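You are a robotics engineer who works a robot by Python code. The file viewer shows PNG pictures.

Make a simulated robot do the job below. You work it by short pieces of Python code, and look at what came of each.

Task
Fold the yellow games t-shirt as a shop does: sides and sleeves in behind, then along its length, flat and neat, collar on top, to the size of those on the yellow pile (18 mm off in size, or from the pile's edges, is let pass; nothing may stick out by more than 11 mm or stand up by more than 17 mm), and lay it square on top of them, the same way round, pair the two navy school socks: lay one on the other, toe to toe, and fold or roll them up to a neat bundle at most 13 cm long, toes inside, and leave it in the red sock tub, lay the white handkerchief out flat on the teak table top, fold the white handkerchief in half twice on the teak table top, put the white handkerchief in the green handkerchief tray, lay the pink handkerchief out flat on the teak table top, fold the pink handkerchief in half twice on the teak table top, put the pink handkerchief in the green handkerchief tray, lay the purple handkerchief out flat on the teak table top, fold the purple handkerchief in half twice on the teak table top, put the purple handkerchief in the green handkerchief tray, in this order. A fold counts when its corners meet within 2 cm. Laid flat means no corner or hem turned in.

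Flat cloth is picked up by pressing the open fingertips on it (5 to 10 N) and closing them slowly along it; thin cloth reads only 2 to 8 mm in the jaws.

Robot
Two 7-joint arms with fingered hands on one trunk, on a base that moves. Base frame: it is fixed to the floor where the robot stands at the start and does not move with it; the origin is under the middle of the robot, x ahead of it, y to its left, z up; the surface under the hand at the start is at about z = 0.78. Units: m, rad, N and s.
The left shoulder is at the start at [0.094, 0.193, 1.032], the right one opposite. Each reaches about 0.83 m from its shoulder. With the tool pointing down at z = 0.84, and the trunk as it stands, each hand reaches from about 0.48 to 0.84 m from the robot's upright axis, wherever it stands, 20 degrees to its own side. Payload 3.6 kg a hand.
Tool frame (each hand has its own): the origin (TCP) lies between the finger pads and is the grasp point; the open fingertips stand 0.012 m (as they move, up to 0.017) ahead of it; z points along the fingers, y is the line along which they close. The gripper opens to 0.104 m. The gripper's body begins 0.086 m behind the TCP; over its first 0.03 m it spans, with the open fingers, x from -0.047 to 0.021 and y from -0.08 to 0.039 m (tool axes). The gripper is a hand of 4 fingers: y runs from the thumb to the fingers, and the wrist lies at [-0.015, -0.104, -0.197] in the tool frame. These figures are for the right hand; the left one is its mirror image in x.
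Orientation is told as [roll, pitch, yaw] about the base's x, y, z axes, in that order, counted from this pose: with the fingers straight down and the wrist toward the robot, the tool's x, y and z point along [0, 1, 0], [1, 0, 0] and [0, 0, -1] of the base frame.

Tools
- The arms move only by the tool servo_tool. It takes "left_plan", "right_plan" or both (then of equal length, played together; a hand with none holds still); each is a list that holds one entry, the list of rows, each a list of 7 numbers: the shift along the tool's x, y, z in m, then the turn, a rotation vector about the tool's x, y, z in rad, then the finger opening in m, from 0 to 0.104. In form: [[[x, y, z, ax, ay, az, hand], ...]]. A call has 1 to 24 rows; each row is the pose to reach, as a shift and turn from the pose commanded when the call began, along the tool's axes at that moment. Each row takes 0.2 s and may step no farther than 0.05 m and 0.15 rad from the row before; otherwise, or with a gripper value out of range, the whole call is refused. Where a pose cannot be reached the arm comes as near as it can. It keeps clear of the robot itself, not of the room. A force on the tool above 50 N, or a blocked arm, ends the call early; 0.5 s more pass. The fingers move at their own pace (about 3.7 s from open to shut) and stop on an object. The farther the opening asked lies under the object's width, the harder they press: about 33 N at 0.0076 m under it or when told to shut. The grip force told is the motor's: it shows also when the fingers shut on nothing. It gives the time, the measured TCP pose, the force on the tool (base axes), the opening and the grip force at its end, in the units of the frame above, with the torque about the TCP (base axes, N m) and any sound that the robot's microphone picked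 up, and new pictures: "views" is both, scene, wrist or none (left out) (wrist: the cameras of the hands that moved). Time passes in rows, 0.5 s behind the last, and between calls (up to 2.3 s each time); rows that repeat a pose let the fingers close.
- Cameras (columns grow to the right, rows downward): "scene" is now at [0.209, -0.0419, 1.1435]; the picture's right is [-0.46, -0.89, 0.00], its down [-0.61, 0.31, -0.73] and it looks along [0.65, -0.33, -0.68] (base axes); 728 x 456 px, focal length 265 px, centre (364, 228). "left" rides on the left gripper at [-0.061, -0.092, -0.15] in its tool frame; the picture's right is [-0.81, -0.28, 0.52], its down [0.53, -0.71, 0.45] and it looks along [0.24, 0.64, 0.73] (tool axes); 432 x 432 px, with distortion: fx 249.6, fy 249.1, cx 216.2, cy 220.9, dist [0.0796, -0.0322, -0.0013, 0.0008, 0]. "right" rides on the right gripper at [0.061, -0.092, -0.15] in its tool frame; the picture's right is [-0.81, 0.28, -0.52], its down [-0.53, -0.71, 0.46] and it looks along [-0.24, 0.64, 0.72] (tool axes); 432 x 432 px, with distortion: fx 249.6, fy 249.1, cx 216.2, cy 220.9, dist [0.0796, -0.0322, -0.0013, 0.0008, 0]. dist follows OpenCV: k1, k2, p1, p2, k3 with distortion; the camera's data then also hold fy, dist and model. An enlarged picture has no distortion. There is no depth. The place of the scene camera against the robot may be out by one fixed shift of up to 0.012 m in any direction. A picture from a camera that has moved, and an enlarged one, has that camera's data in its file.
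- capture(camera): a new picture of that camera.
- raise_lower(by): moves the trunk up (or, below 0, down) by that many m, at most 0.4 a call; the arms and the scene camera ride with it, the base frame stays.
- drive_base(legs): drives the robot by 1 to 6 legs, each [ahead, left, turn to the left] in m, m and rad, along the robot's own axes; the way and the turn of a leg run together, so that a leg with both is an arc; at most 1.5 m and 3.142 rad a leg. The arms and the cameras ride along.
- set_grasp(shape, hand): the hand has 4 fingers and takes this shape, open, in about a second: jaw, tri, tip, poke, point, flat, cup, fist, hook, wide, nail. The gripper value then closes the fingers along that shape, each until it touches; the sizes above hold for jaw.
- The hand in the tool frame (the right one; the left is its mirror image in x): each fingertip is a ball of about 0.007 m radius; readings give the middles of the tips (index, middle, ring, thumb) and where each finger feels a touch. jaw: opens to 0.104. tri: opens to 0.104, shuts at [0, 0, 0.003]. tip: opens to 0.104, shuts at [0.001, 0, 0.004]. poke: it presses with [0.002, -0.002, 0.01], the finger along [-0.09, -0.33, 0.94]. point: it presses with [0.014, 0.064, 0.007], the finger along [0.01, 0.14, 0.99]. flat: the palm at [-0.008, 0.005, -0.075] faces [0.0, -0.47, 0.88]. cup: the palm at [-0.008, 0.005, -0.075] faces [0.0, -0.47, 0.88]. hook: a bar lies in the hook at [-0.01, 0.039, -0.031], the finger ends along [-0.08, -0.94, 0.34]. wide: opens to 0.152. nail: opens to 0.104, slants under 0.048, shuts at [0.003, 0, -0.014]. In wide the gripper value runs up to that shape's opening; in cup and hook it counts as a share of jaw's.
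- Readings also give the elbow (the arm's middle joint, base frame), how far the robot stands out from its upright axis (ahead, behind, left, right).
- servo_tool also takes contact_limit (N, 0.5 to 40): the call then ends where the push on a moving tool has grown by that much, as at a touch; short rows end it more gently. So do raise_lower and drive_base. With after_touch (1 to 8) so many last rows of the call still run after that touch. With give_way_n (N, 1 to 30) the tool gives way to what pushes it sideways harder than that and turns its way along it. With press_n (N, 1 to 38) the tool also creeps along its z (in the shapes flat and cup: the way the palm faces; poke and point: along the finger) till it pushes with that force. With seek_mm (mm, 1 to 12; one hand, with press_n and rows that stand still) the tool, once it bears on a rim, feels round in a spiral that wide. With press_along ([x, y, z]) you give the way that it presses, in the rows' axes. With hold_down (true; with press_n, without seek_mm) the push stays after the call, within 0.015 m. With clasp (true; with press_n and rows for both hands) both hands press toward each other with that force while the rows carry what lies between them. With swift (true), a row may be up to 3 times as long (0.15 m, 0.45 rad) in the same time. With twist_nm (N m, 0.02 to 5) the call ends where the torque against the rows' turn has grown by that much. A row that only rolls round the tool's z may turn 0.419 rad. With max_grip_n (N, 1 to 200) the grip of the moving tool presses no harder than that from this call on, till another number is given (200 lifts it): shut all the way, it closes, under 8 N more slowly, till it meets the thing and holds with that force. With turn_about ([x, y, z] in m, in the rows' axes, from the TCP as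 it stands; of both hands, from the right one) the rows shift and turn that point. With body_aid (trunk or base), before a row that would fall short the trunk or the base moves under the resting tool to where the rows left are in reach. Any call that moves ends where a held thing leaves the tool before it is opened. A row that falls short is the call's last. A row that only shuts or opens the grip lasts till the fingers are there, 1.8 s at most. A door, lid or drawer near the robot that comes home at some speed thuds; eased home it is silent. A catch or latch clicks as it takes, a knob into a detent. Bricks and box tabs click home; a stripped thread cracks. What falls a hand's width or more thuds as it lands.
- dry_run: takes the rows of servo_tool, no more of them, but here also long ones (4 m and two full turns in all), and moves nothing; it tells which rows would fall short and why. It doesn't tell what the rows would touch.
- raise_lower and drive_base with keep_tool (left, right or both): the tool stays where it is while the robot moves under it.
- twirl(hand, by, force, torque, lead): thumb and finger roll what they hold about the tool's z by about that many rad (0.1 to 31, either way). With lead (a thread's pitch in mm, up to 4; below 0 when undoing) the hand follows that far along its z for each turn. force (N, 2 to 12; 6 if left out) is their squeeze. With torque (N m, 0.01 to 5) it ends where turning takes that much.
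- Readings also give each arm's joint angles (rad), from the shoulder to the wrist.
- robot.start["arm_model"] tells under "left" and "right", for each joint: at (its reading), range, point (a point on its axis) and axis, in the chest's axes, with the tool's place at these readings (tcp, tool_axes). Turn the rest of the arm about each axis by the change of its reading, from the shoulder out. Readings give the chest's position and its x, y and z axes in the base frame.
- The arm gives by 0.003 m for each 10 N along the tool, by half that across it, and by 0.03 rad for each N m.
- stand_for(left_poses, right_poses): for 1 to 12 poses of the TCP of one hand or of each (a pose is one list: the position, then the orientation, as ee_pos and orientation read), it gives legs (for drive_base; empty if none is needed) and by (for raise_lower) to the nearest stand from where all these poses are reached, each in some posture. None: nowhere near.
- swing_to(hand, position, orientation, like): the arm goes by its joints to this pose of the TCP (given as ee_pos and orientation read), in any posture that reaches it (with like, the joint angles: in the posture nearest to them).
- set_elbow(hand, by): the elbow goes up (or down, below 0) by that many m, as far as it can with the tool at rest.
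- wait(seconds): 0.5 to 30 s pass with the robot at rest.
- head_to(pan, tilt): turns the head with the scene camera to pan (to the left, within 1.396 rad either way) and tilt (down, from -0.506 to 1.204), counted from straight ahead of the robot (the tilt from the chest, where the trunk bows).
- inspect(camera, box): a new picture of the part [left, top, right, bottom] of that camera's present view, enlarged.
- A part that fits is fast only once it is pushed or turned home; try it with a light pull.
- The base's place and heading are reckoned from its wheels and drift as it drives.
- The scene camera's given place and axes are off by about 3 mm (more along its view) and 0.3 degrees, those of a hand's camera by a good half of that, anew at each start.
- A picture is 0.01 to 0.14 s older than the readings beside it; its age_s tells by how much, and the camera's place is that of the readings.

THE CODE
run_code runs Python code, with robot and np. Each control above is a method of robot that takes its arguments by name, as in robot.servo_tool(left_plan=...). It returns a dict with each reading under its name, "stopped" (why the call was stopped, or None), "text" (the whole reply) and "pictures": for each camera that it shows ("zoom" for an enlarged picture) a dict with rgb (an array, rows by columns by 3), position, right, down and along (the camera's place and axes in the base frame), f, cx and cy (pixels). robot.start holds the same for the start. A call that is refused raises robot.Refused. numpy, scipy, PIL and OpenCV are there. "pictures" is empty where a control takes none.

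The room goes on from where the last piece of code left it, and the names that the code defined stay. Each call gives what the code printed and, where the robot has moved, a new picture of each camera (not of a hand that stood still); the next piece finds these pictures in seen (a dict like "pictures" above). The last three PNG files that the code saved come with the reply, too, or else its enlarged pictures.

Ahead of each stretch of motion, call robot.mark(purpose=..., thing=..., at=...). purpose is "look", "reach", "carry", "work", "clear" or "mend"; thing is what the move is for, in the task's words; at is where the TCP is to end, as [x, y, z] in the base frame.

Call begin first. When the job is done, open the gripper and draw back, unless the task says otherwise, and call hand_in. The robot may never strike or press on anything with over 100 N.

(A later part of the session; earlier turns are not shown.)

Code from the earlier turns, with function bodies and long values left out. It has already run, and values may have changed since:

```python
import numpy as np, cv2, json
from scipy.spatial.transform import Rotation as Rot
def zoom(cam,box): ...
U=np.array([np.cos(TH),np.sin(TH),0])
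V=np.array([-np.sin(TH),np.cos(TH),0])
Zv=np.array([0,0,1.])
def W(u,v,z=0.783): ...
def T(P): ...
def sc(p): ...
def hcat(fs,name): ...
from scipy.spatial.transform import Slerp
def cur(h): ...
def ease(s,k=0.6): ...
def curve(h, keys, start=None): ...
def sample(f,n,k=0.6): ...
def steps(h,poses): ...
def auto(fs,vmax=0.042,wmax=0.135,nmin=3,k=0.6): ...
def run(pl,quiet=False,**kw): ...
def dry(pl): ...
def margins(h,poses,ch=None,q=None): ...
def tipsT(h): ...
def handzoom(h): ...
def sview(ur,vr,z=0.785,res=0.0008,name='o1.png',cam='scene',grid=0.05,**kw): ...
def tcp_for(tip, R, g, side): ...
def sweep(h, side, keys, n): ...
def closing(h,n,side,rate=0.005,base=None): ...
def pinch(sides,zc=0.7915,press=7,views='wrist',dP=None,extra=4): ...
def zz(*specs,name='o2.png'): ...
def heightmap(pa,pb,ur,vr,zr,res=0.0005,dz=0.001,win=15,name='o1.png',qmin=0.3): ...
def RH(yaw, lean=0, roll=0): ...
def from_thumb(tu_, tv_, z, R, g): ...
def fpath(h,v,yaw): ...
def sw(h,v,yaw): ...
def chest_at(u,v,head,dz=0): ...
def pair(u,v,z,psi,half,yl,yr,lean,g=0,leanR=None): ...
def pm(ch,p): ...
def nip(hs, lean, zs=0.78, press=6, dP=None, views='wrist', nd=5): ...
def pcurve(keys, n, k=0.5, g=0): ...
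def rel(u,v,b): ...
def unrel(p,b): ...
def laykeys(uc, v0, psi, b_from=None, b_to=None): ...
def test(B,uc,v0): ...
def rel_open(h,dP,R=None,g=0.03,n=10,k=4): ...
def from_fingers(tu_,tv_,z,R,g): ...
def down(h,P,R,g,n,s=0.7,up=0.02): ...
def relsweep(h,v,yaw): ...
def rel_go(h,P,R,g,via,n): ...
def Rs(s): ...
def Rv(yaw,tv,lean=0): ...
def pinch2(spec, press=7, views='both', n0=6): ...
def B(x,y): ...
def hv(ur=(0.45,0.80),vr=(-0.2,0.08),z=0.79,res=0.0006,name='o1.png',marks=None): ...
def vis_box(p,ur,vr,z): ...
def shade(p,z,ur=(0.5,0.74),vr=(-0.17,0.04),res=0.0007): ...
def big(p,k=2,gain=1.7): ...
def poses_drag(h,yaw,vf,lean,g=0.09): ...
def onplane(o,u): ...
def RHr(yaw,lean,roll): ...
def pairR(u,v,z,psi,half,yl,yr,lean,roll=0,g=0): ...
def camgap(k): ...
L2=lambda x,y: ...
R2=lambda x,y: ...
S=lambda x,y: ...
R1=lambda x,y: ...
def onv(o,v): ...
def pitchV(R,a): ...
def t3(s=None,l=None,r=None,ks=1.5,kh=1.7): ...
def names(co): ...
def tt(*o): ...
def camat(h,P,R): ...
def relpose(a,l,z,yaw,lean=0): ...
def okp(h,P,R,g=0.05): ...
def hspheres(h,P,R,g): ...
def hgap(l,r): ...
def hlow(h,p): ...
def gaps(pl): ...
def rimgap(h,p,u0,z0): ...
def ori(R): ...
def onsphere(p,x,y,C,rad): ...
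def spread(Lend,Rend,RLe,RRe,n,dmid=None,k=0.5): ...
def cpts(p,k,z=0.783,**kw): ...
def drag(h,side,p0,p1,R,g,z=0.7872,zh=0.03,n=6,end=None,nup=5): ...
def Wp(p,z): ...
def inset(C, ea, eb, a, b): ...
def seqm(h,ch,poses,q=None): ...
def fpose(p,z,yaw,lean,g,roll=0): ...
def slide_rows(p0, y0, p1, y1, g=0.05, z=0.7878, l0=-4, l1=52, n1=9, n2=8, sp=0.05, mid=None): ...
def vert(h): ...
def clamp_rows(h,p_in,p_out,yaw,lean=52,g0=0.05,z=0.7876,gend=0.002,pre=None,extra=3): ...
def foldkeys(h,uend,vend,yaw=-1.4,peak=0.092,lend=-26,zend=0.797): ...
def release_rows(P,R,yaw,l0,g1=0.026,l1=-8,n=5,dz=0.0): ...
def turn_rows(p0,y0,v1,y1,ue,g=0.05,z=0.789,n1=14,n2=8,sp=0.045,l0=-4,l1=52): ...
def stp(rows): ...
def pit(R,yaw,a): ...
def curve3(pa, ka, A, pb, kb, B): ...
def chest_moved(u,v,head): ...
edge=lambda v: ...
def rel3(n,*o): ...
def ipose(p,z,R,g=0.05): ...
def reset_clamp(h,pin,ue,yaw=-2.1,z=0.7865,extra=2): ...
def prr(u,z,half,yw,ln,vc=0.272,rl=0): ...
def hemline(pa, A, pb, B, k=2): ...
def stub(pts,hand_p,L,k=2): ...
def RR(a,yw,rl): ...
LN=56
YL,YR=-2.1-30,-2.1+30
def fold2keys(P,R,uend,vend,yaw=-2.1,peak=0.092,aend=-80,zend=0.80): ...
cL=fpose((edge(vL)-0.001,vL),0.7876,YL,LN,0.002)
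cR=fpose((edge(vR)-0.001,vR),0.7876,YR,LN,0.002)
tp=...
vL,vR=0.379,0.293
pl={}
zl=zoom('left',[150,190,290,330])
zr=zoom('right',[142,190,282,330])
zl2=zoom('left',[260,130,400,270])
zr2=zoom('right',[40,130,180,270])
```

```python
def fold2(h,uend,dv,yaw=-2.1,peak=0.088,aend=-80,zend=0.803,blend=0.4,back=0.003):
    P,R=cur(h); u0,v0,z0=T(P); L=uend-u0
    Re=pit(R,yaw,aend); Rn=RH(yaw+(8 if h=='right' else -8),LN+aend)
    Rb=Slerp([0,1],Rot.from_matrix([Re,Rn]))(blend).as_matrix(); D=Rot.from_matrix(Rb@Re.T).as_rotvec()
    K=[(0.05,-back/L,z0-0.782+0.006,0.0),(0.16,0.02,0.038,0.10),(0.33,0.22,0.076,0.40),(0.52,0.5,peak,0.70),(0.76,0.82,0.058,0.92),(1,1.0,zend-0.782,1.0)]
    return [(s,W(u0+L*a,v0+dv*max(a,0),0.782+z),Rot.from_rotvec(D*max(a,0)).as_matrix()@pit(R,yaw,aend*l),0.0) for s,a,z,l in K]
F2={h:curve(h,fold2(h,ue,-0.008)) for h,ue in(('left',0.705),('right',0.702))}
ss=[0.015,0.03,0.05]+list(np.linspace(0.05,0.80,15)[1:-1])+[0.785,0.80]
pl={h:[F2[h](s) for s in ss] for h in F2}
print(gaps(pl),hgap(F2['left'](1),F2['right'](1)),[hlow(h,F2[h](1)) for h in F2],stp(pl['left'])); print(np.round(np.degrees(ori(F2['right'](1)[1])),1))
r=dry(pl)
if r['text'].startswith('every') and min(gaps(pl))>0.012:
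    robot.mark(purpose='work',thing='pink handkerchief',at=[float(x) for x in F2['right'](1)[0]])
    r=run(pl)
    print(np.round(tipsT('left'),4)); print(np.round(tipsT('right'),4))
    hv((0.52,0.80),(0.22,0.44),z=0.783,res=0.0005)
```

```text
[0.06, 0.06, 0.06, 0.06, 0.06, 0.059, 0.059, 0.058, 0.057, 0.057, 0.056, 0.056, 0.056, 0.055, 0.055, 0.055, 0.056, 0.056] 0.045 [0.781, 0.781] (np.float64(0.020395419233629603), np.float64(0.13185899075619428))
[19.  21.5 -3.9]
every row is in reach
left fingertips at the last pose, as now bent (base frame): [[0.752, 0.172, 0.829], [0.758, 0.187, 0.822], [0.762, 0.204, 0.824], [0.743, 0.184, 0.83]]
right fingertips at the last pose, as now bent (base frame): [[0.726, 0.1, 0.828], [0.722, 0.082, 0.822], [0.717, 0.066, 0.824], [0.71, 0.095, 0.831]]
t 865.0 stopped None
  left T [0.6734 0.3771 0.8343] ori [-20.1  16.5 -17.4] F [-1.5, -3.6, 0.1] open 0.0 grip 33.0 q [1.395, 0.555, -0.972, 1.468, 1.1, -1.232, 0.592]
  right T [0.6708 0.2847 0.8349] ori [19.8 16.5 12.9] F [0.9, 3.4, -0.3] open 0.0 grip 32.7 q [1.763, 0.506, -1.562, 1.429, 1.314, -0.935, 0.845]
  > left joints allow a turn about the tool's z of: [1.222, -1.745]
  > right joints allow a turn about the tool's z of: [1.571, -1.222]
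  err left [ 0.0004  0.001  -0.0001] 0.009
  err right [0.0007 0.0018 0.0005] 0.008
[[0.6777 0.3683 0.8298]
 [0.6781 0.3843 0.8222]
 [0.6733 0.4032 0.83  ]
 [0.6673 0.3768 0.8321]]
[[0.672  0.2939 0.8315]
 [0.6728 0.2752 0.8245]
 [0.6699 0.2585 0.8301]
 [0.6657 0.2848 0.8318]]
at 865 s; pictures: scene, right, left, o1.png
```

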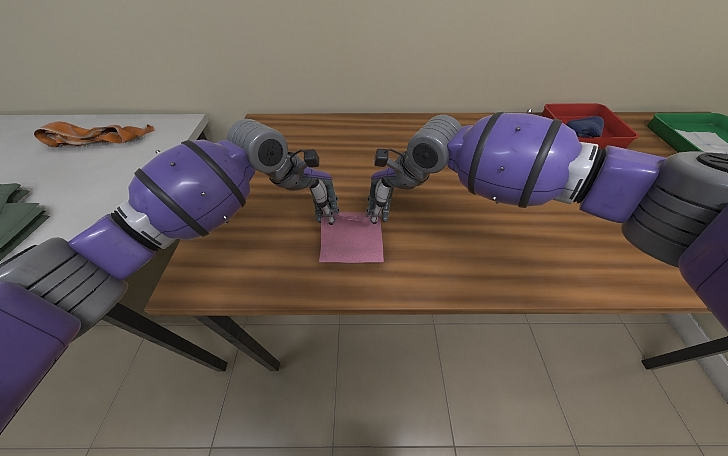

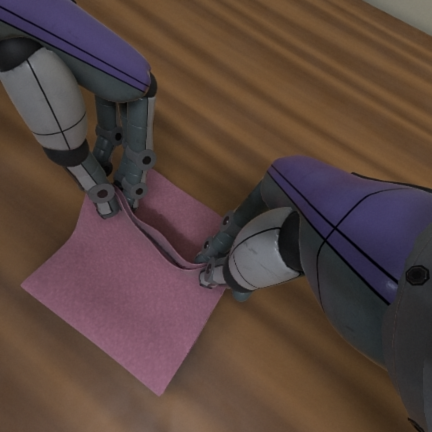

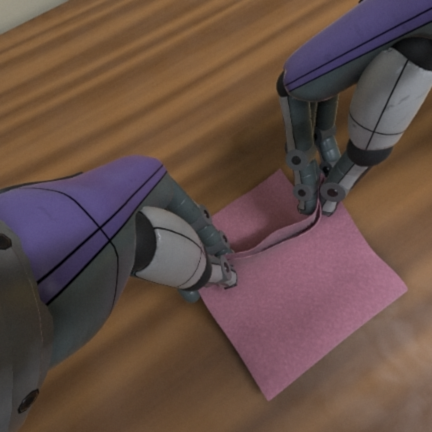

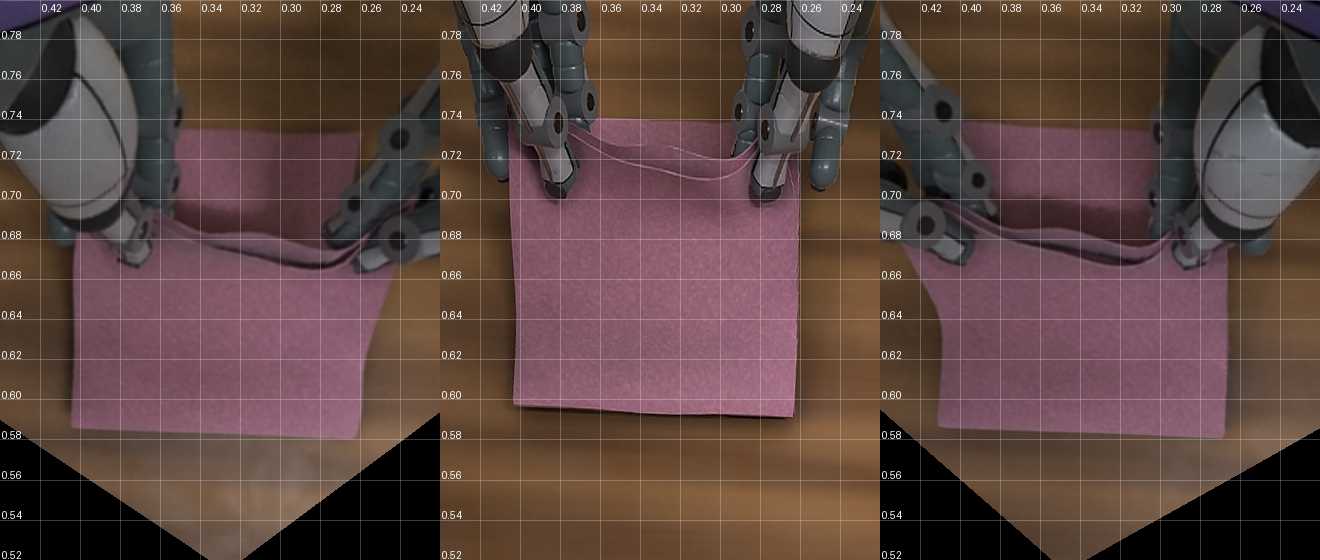

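```python
pl={}
for h,dv,du in(('left',-0.0005,0.002),('right',0.0005,0.002)):
    rows=[]
    for s in (0.84,0.89,0.94,0.98,1.0):
        P,R,g=F2[h](s); k=(s-0.8)/0.2; rows.append((P+k*(U*du+V*dv),R,0.0))
    pl[h]=rows
robot.mark(purpose='work',thing='pink handkerchief',at=[float(x) for x in pl['right'][-1][0]])
r=run(pl)
print(np.round(tipsT('left'),4)); print(np.round(tipsT('right'),4))
hv((0.56,0.80),(0.22,0.44),z=0.783,res=0.0005)
```

```text
t 866.4 stopped None
  left T [0.7072 0.374  0.8031] ori [-19.2  21.5 -16. ] F [-0.9, -2.6, 0.3] open 0.0 grip 32.7 q [1.461, 0.396, -0.993, 1.121, 1.122, -1.234, 0.452]
  right T [0.704  0.2824 0.8024] ori [19.  21.4 11.6] F [0.4, 2.3, 0.4] open 0.0 grip 33.4 q [1.724, 0.34, -1.532, 1.068, 1.44, -0.977, 0.627]
  > left joints allow a turn about the tool's z of: [0.698, -1.222]
  > right joints allow a turn about the tool's z of: [1.047, -0.873]
  err left [ 0.0002 -0.0005  0.0001] 0.004
  err right [-0.      0.0002 -0.0006] 0.003
[[0.7112 0.3655 0.7979]
 [0.7108 0.3818 0.791 ]
 [0.7063 0.4003 0.7999]
 [0.7009 0.3736 0.8013]]
[[0.7051 0.2915 0.7987]
 [0.705  0.2726 0.7922]
 [0.7022 0.2561 0.7986]
 [0.6987 0.2825 0.7997]]
at 867 s; pictures: scene, right, left, o1.png
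```

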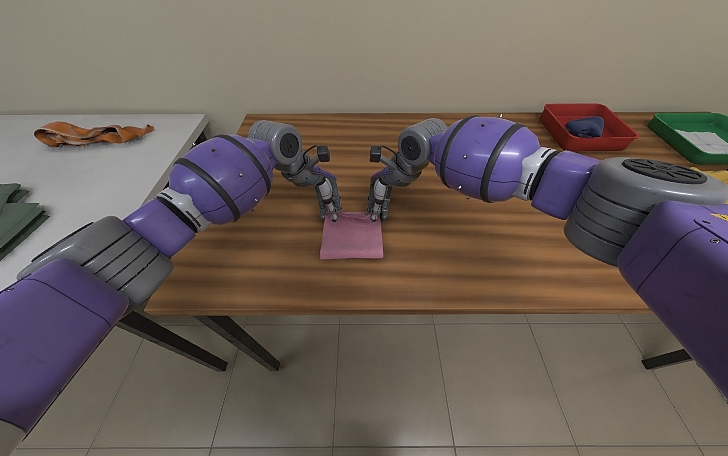

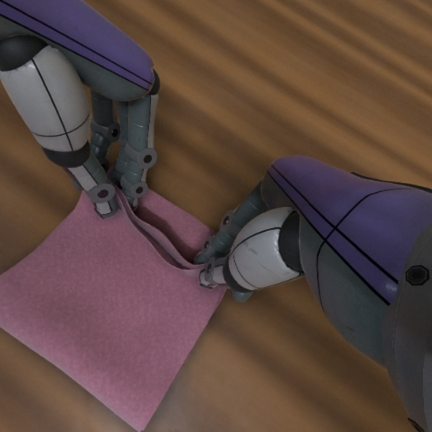

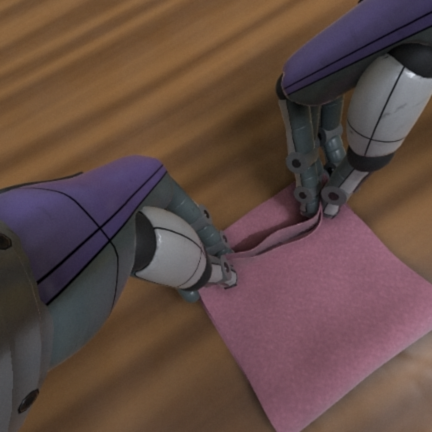

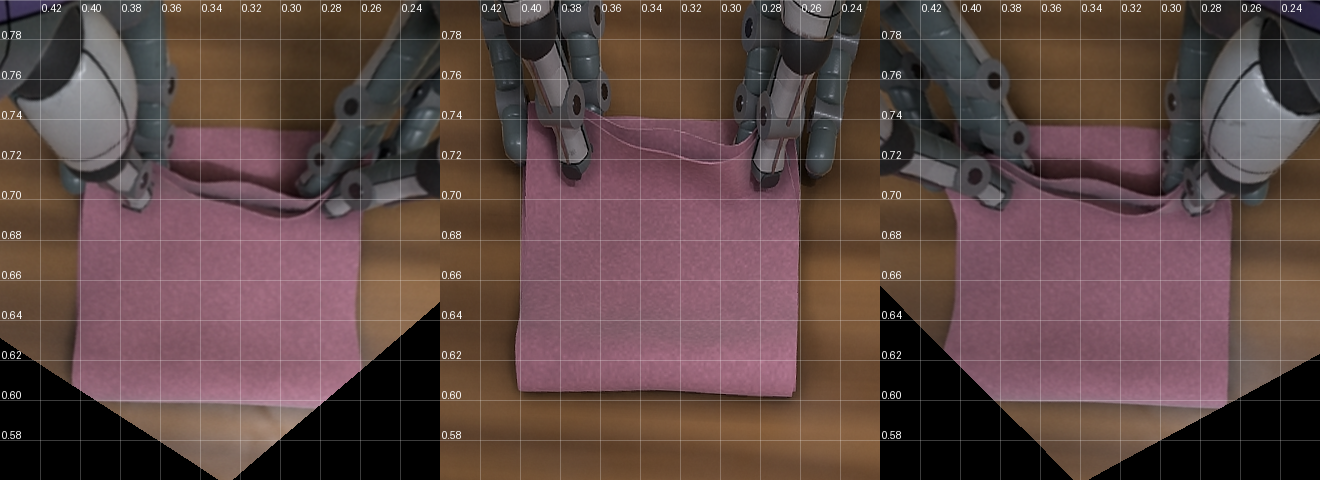

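```python
def release2(h,Rend,g1=0.032,n=6,nudge=0.02,zt=0.797,m=3,yaw=-2.1):
    P,R=cur(h); th=P+R@np.array([0,-0.007,0.0035]); sl=Slerp([0,1],Rot.from_matrix([R,Rend])); rows=[]
    fw=np.cos(np.radians(yaw))*U+np.sin(np.radians(yaw))*V
    for i in range(1,n+1):
        ge=g1*i/n; Rn=sl(min(1,(i/(n-1))**0.8)).as_matrix(); rows.append((tcp_for(th,Rn,ge,-1),Rn,max(0.0126,ge)))
    for i in range(1,m+1):
        k=ease(i/m,0.4); t=th+fw*nudge*k; t[2]=th[2]+(zt-th[2])*k; rows.append((tcp_for(t,Rend,g1,-1),Rend,g1))
    return rows
print(np.round(np.degrees(ori(RH(14,0,12))),1),np.round(np.degrees(ori(RH(14,0,-12))),1))
best=None
for sg in (1,-1):
    Re=RH(14,2,12*sg); a=np.linalg.norm(Rot.from_matrix(cur('right')[1].T@Re).as_rotvec()); print(sg,a)
    if best is None or a<best[0]: best=(a,sg)
sg=best[1]
pl={'right':release2('right',RH(15,2,12*sg)),'left':release2('left',RH(-19,2,-12*sg))}
print(gaps(pl),[hlow('right',p) for p in pl['right']],steps('right',pl['right']),steps('left',pl['left'])); r=dry(pl)
```

```text
[12.   0.  -1.6] [-12.    0.   -1.6]
1 0.4307105198158242
-1 0.6824145113348686
[0.043, 0.042, 0.042, 0.041, 0.037, 0.035, 0.035, 0.035, 0.035] [0.78, 0.782, 0.784, 0.787, 0.79, 0.79, 0.789, 0.787, 0.785] (np.float64(0.008234440589871283), np.float64(0.11964248796448668)) (np.float64(0.008306409007691534), np.float64(0.11978677519262469))
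every row is in reach
left fingertips at the last pose, as now bent (base frame): [[0.816, 0.144, 0.796], [0.824, 0.158, 0.79], [0.823, 0.179, 0.797], [0.808, 0.155, 0.795]]
right fingertips at the last pose, as now bent (base frame): [[0.791, 0.083, 0.796], [0.789, 0.065, 0.791], [0.781, 0.049, 0.797], [0.783, 0.075, 0.795]]
at 870 s; pictures: scene
```

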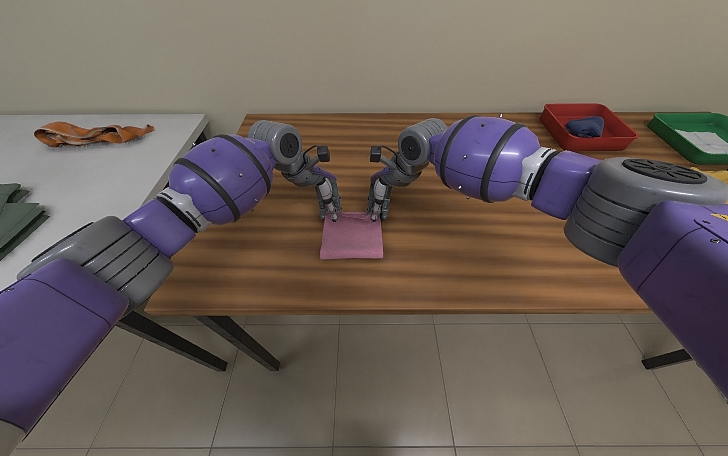

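```python
robot.mark(purpose='clear',thing='pink handkerchief',at=[float(x) for x in pl['right'][-1][0]])
r=run(pl)
print(np.round(tipsT('left'),4)); print(np.round(tipsT('right'),4))
zl2=zoom('left',[230,130,370,270]); zr2=zoom('right',[62,130,202,270])
big(zr2,1.7,1.9).save('t0.png'); big(zl2,1.7,1.7).save('t1.png'); hcat(['t0.png','t1.png'],'h2.png')
hv((0.56,0.80),(0.22,0.44),z=0.783,res=0.0005)
```

```text
t 871.8 stopped None
  left T [0.7418 0.3671 0.7988] ori [-11.8  -1.9 -18.9] F [0.0, -0.2, 0.2] open 0.0319 grip 0.0 q [1.342, 0.48, -1.0, 1.342, 0.822, -0.892, 0.482]
  right T [0.7386 0.2841 0.7987] ori [11.7 -1.7 15.1] F [-0.9, 0.0, -0.4] open 0.0329 grip 0.0 q [1.702, 0.433, -1.618, 1.29, 0.946, -0.66, 0.88]
  > left joints allow a turn about the tool's z of: [1.047, -1.745]
  > right joints allow a turn about the tool's z of: [1.571, -0.175]
  err right [ 0.0002 -0.0024 -0.0025] 0.007
  err left [ 0.0005 -0.0004 -0.0024] 0.004
[[0.7617 0.3529 0.7968]
 [0.7664 0.3687 0.7936]
 [0.7723 0.3853 0.7935]
 [0.7185 0.3743 0.7952]]
[[0.7596 0.2967 0.7955]
 [0.7638 0.2807 0.7935]
 [0.7685 0.2648 0.7935]
 [0.7163 0.2783 0.7956]]
at 872 s; pictures: scene, right, left, h2.png, o1.png
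```

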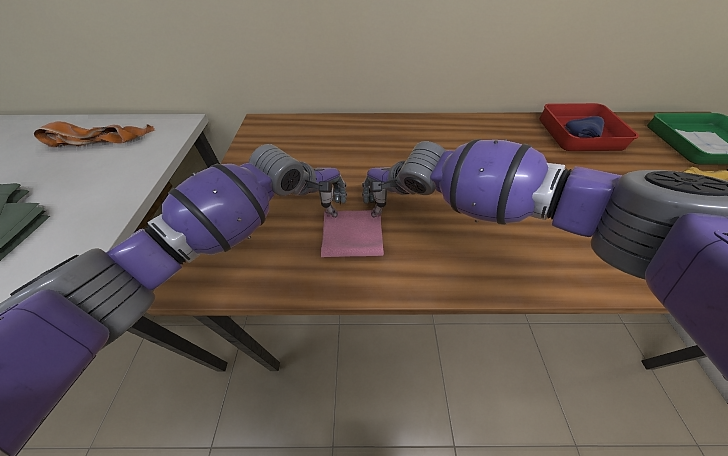

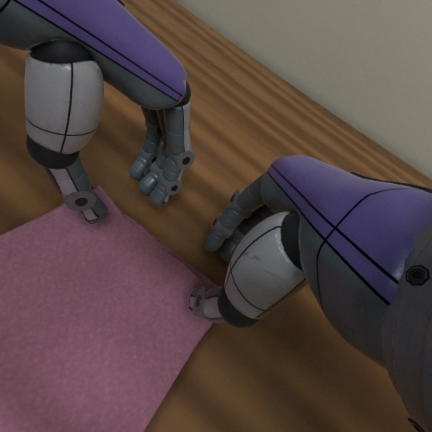

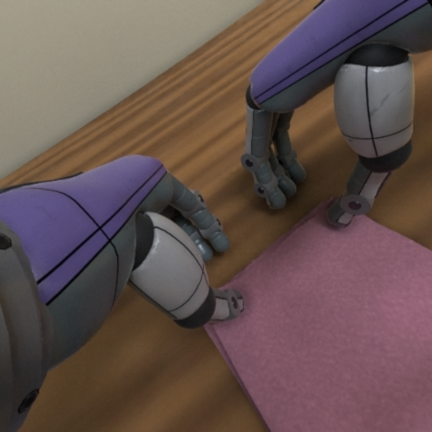

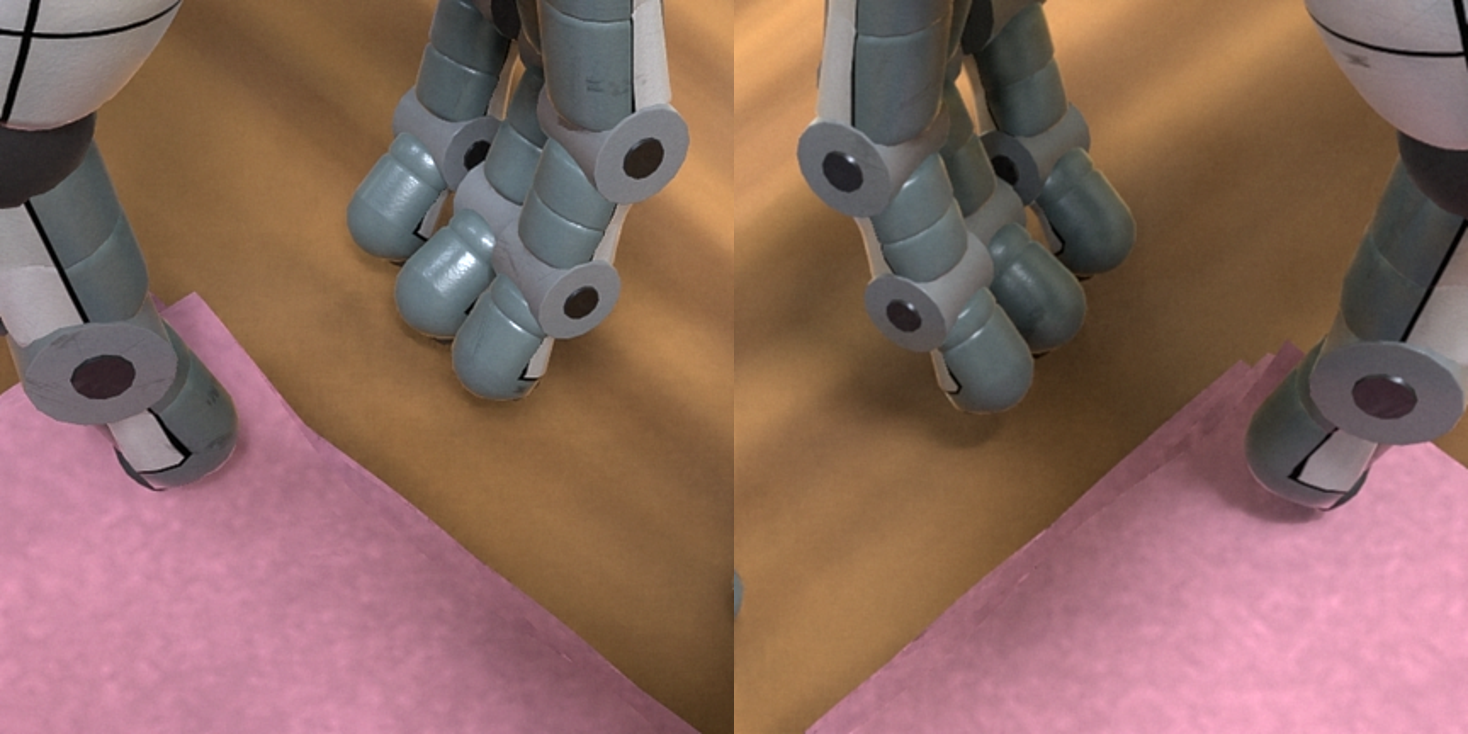

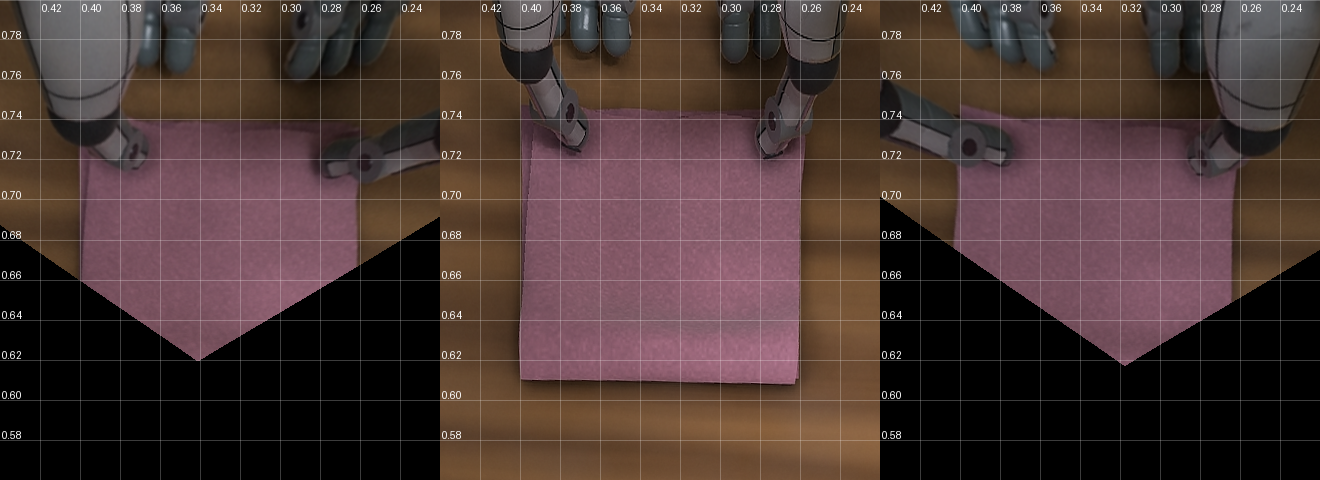

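```python
PL,RL_=cur('left'); PR,RR_=cur('right')
fl=curve('left',[(0.25,PL+Zv*0.035+V*0.008,RL_,None),(1,W(0.66,0.60,0.95),RH(-15,0),0.05)])
hp=fpose((0.625,0.322),0.86,2,-4,0.05)
fr=curve('right',[(0.3,PR+Zv*0.035-V*0.004,RR_,0.04),(1,hp[0]-V*0.03,hp[1],0.05)])
pl=auto({'left':fl,'right':fr}); print(len(pl['left']),min(gaps(pl)))
r=dry(pl)
if r['text'].startswith('every'):
    robot.mark(purpose='clear',thing='pink handkerchief',at=[float(x) for x in pl['right'][-1][0]])
    r=run(pl)
    hv((0.56,0.80),(0.22,0.44),z=0.785,res=0.0005)
    zs=sc(zoom('scene',[310,200,396,266])); big(zs,1.5,1.3).save('a.png')
```

```text
13 0.038
every row is in reach
left fingertips at the last pose, as now bent (base frame): [[0.814, 0.384, 0.946], [0.823, 0.398, 0.946], [0.831, 0.413, 0.95], [0.777, 0.413, 0.947]]
right fingertips at the last pose, as now bent (base frame): [[0.672, 0.122, 0.86], [0.668, 0.105, 0.86], [0.666, 0.089, 0.864], [0.626, 0.127, 0.864]]
t 874.9 stopped None
  left T [0.6602 0.6003 0.9501] ori [  0.    0.  -15.3] F [-0.1, -0.2, 0.0] open 0.049 grip 0.1 q [1.377, 1.19, -0.827, 1.895, 1.138, -1.138, 0.401]
  right T [0.5929 0.2908 0.8655] ori [-0.3  3.6  2.1] F [-0.6, -0.3, -0.2] open 0.0497 grip 0.1 q [1.833, 0.501, -1.676, 1.997, 0.719, -1.414, 1.524]
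  > left joints allow a turn about the tool's z of: [2.967, -2.793]
  > right joints allow a turn about the tool's z of: [1.92, -3.84]
  err left [0.0002 0.0003 0.0001] 0.005
  err right [-0.0004 -0.0001 -0.0002] 0.009
at 875 s; pictures: scene, right, left, o1.png, a.png
```

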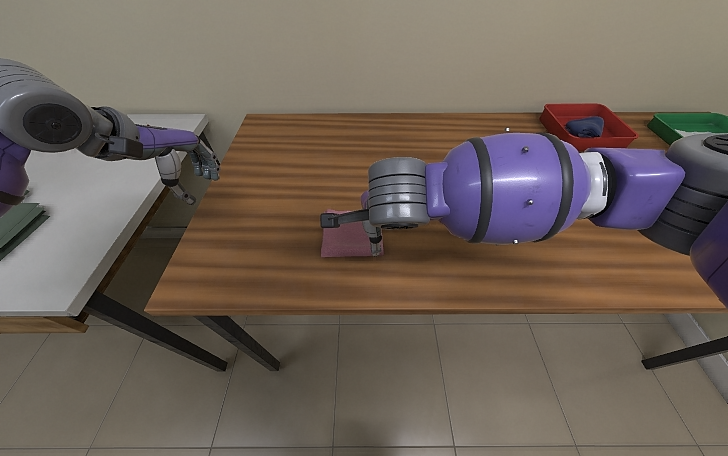

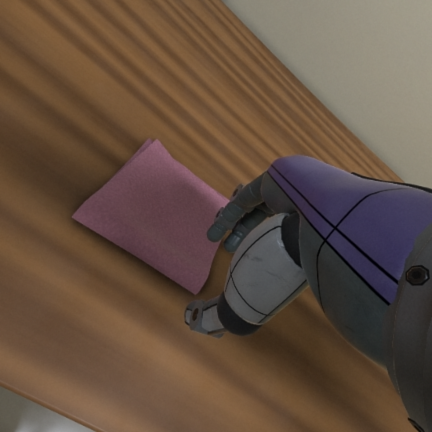

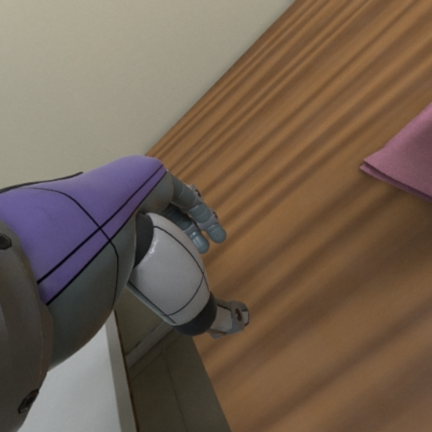

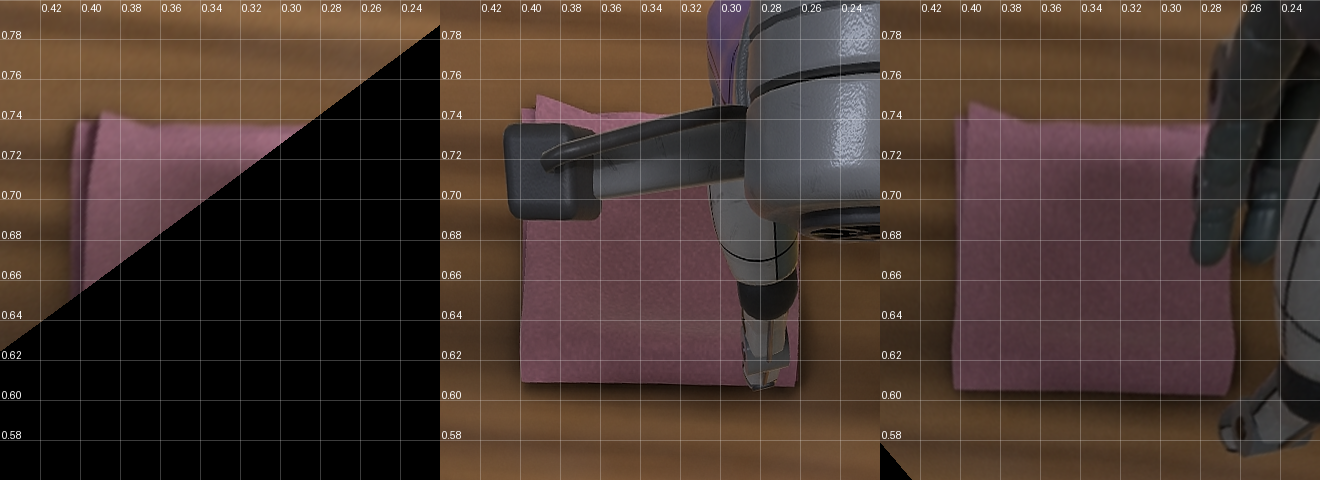

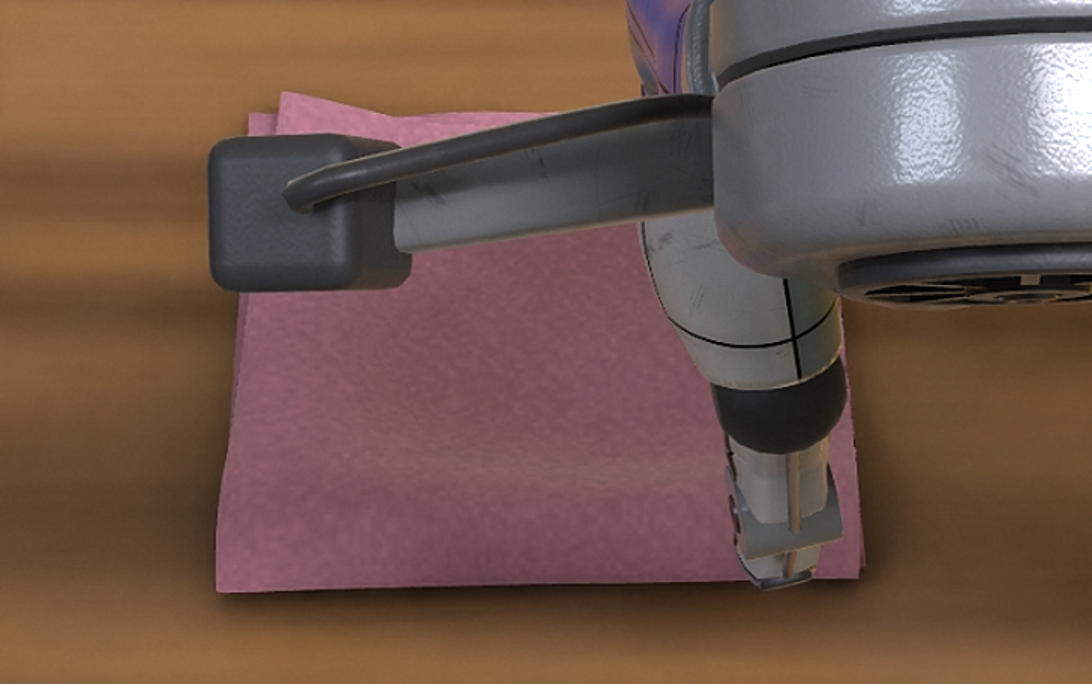

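```python
def campix(h,P,R,X):
    m=-1 if h=='left' else 1
    C=P+R@np.array([0.061*m,-0.092,-0.15])
    rt=R@np.array([-0.81,0.28*m,-0.52*m]); dn=R@np.array([-0.53*m,-0.71,0.46]); al=R@np.array([-0.24*m,0.64,0.72])
    d=X-C; return np.round([216+249.6*(d@rt)/(d@al),221+249.1*(d@dn)/(d@al)]),np.round(T(C),3)
for c in [((0.62,0.56,0.96),-15,12),((0.62,0.56,0.96),-30,15),((0.62,0.56,0.95),-35,10),((0.64,0.56,0.95),-35,20)]:
    print(c,[campix('left',W(*c[0]),RH(c[1],c[2]),W(u,v,0.785))[0] for u,v in((0.735,0.26),(0.605,0.26),(0.74,0.40),(0.49,0.33))],okp('left',W(*c[0]),RH(c[1],c[2])))
```

```text
((0.62, 0.56, 0.96), -15, 12) [array([408., 146.]), array([532., 170.]), array([333., 208.]), array([689., 287.])] True
((0.62, 0.56, 0.96), -30, 15) [array([353., 161.]), array([451., 164.]), array([304., 221.]), array([588., 226.])] True
((0.62, 0.56, 0.95), -35, 10) [array([325., 148.]), array([416., 146.]), array([283., 209.]), array([537., 196.])] True
((0.64, 0.56, 0.95), -35, 20) [array([353., 173.]), array([456., 168.]), array([309., 234.]), array([619., 218.])] True
at 875 s; pictures: scene
```

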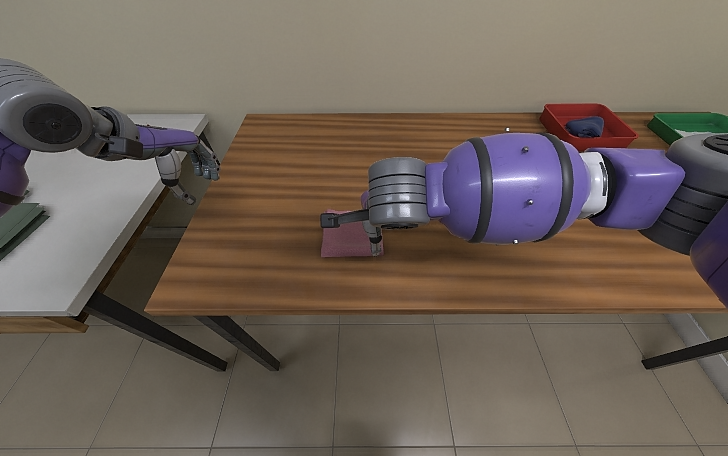

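```python
pp=np.array([0.640,0.333])
fl=curve('left',[(1,W(0.62,0.55,0.955),RH(-32,13),0.05)])
fr=curve('right',[(1,*fpose(pp,0.815,-2.1,-4,0.05))])
pl=auto({'left':fl,'right':fr}); print(len(pl['left']),min(gaps(pl)))
robot.mark(purpose='reach',thing='pink handkerchief',at=[float(x) for x in pl['right'][-1][0]])
r=run(pl)
c,_=campix('left',*cur('left'),W(0.735,0.262,0.787)); print(c)
zl=zoom('left',[int(c[0]-36),int(c[1]-36),int(c[0]+36),int(c[1]+36)]); big(zl,2,1.7).save('a.png')
zl2=zoom('left',[270,120,432,282]); big(zl2,2,1.7).save('b.png')
```

```text
4 0.14
t 876.0 stopped None
  left T [0.6199 0.5496 0.9548] ori [  0.2 -13.1 -31.7] F [0.1, -0.2, 0.1] open 0.049 grip 0.0 q [1.196, 1.368, -0.801, 2.128, 1.187, -0.73, 0.274]
  right T [0.6078 0.3346 0.8201] ori [ 0.   4.3 -2.4] F [-0.8, -0.4, -0.4] open 0.0498 grip 0.2 q [1.737, 0.321, -1.688, 1.778, 0.651, -1.414, 1.593]
  > left joints allow a turn about the tool's z of: [3.316, -2.443]
  > right joints allow a turn about the tool's z of: [2.094, -1.047]
  err left [-0.0001 -0.0004 -0.0002] 0.007
  err right [-0.0005  0.0004 -0.0006] 0.007
[339. 159.]
at 876 s; pictures: scene, right, left, a.png, b.png
```

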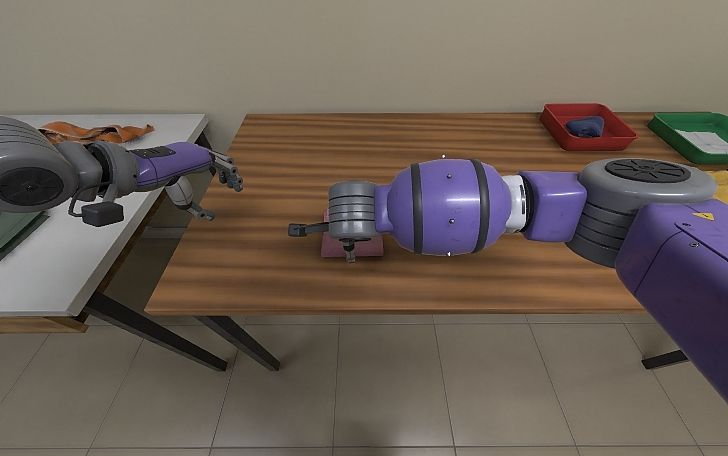

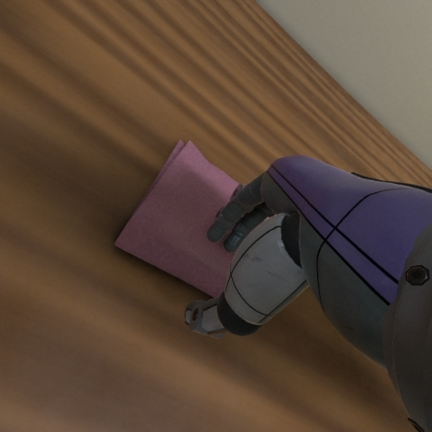

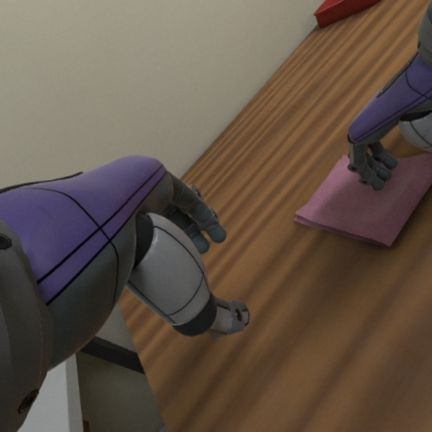

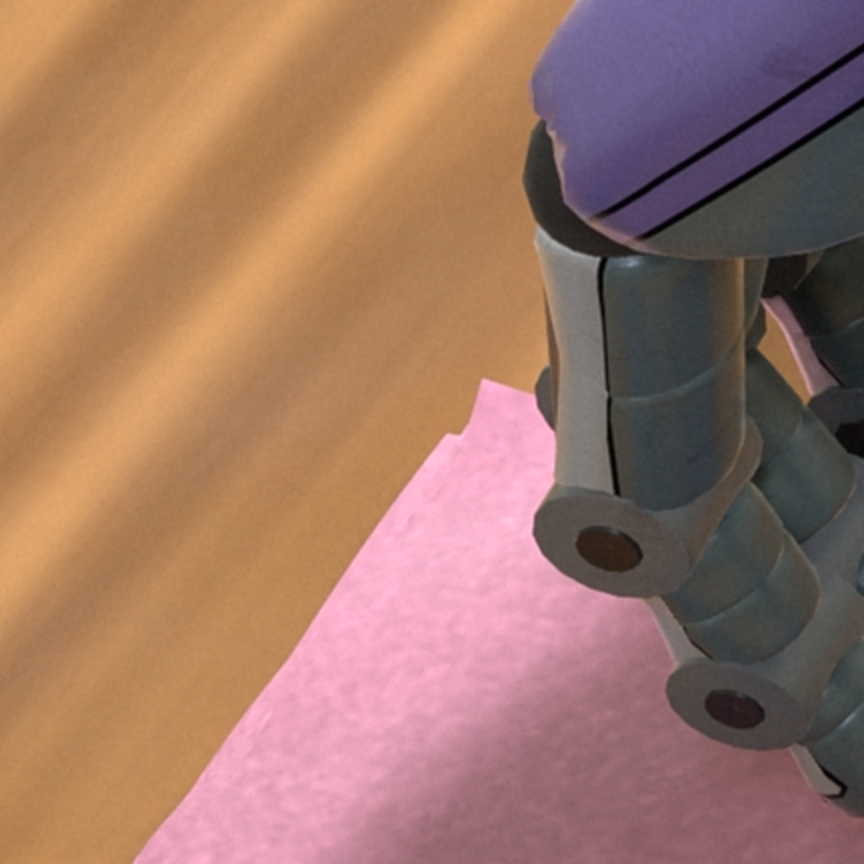

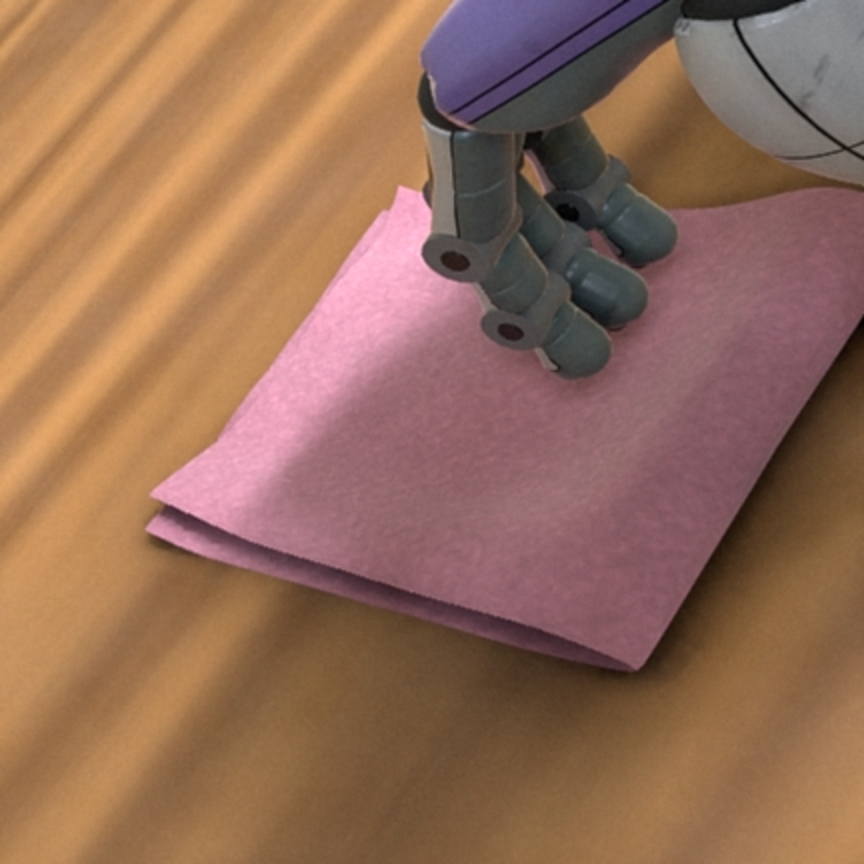

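```python
pre=[fpose(pp,z,-2.1,-4,0.05) for z in (0.803,0.793,0.7882)]
rows=pre+slide_rows(pp,-2.1,(edge(0.33)+0.008,0.328),-2.1,z=0.788,n1=7,n2=8)
print(stp(rows)); r=dry({'right':rows})
if r['text'].startswith('every'):
    robot.mark(purpose='reach',thing='pink handkerchief',at=[float(x) for x in rows[-1][0]])
    r=run({'right':rows}); print(np.round(tipsT('right'),4))
    zr=zoom('right',[110,170,290,350]); big(zr,2,2.0).save('a.png')
    zs=sview((0.42,0.70),(0.22,0.44),z=0.785,res=0.0005,grid=0.02)
```

```text
(np.float64(0.017771294513277535), np.float64(0.13514131908226407))
every row is in reach
right fingertips at the last pose, as now bent (base frame): [[0.569, 0.188, 0.788], [0.564, 0.172, 0.788], [0.556, 0.156, 0.791], [0.528, 0.194, 0.738]]
t 880.1 stopped None
  left T [0.6202 0.5492 0.9552] ori [  0.1 -13.  -31.6] F [0.1, -0.1, 0.1] open 0.049 grip 0.1 q [1.196, 1.365, -0.803, 2.126, 1.185, -0.733, 0.276]
  right T [0.4751 0.329  0.766 ] ori [  0.  -52.4  -2. ] F [-0.1, -0.3, 1.2] open 0.0498 grip 0.1 q [1.164, 0.213, -2.161, 1.765, -0.913, -2.012, 1.951]
  > right joints allow a turn about the tool's z of: [1.92, -3.142]
  err right [0.0003 0.0002 0.0011] 0.008
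[[0.4982 0.334  0.7898]
 [0.4974 0.3177 0.7883]
 [0.4932 0.3002 0.7917]
 [0.4574 0.329  0.7385]]
at 880 s; pictures: scene, right, a.png, o1.png
```

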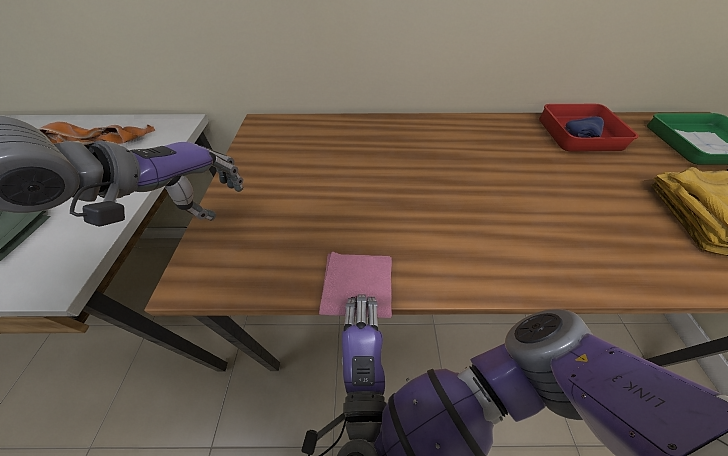

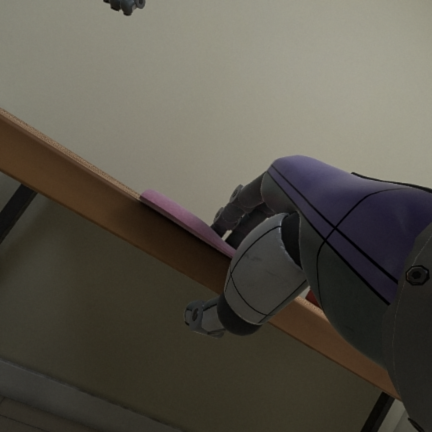

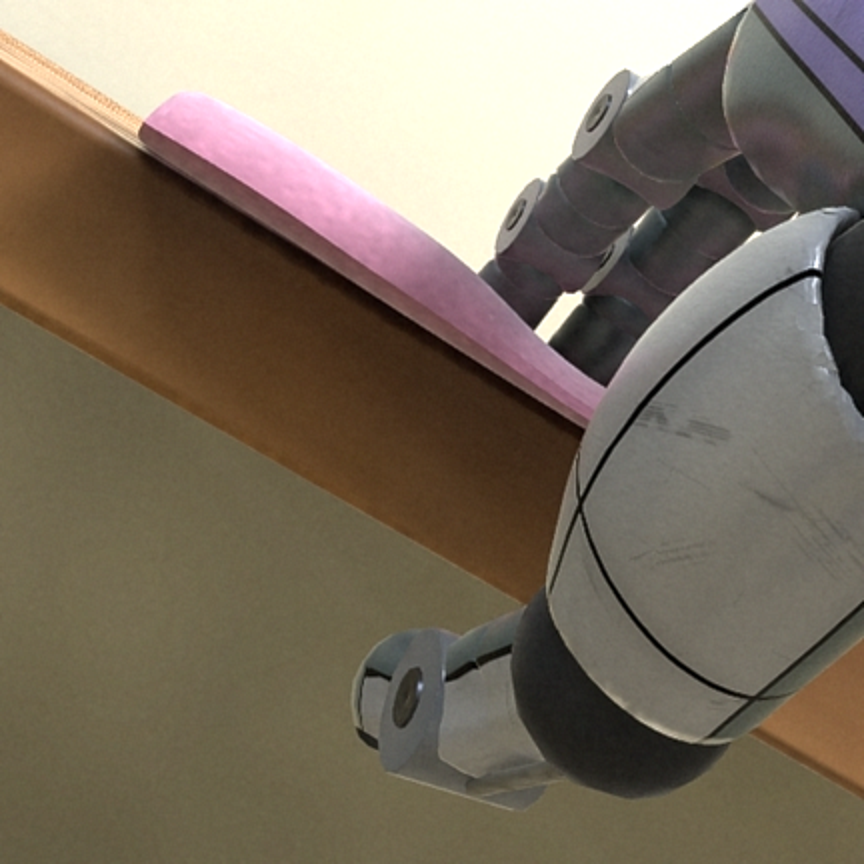

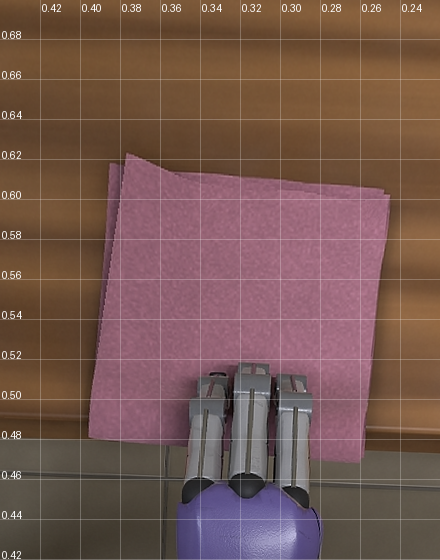

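```python
v=0.329
rows=clamp_rows('right',(edge(v)+0.008,v),(edge(v)-0.002,v),-2.1,z=0.7876,extra=3)
robot.mark(purpose='reach',thing='pink handkerchief',at=[float(x) for x in rows[-1][0]])
r=run({'right':rows}); print(np.round(tipsT('right'),4))
zr=zoom('right',[110,170,290,350]); big(zr,2,2.0).save('a.png')
zs=sview((0.42,0.70),(0.22,0.44),z=0.785,res=0.0005,grid=0.02)
```

```text
t 883.1 stopped None
  left T [0.6195 0.5492 0.9553] ori [  0.1 -13.1 -31.6] F [0.0, 0.0, 0.1] open 0.049 grip 0.2 q [1.197, 1.365, -0.803, 2.126, 1.187, -0.733, 0.276]
  right T [0.4798 0.3302 0.7886] ori [  0.3 -52.6  -2.2] F [-0.9, -1.3, 15.1] open 0.0 grip 21.1 q [0.998, 0.321, -1.908, 1.845, -1.121, -1.829, 1.766]
  > right_touch: [-, -, -, [0.0007, -0.0036, 0.0086]]
  > right joints allow a turn about the tool's z of: [2.094, -2.967]
  err right [0.0002 0.0009 0.0051] 0.011
[[0.4894 0.3372 0.7919]
 [0.4867 0.3171 0.7902]
 [0.4807 0.3023 0.7895]
 [0.4791 0.3302 0.7816]]
at 883 s; pictures: scene, right, a.png, o1.png
```

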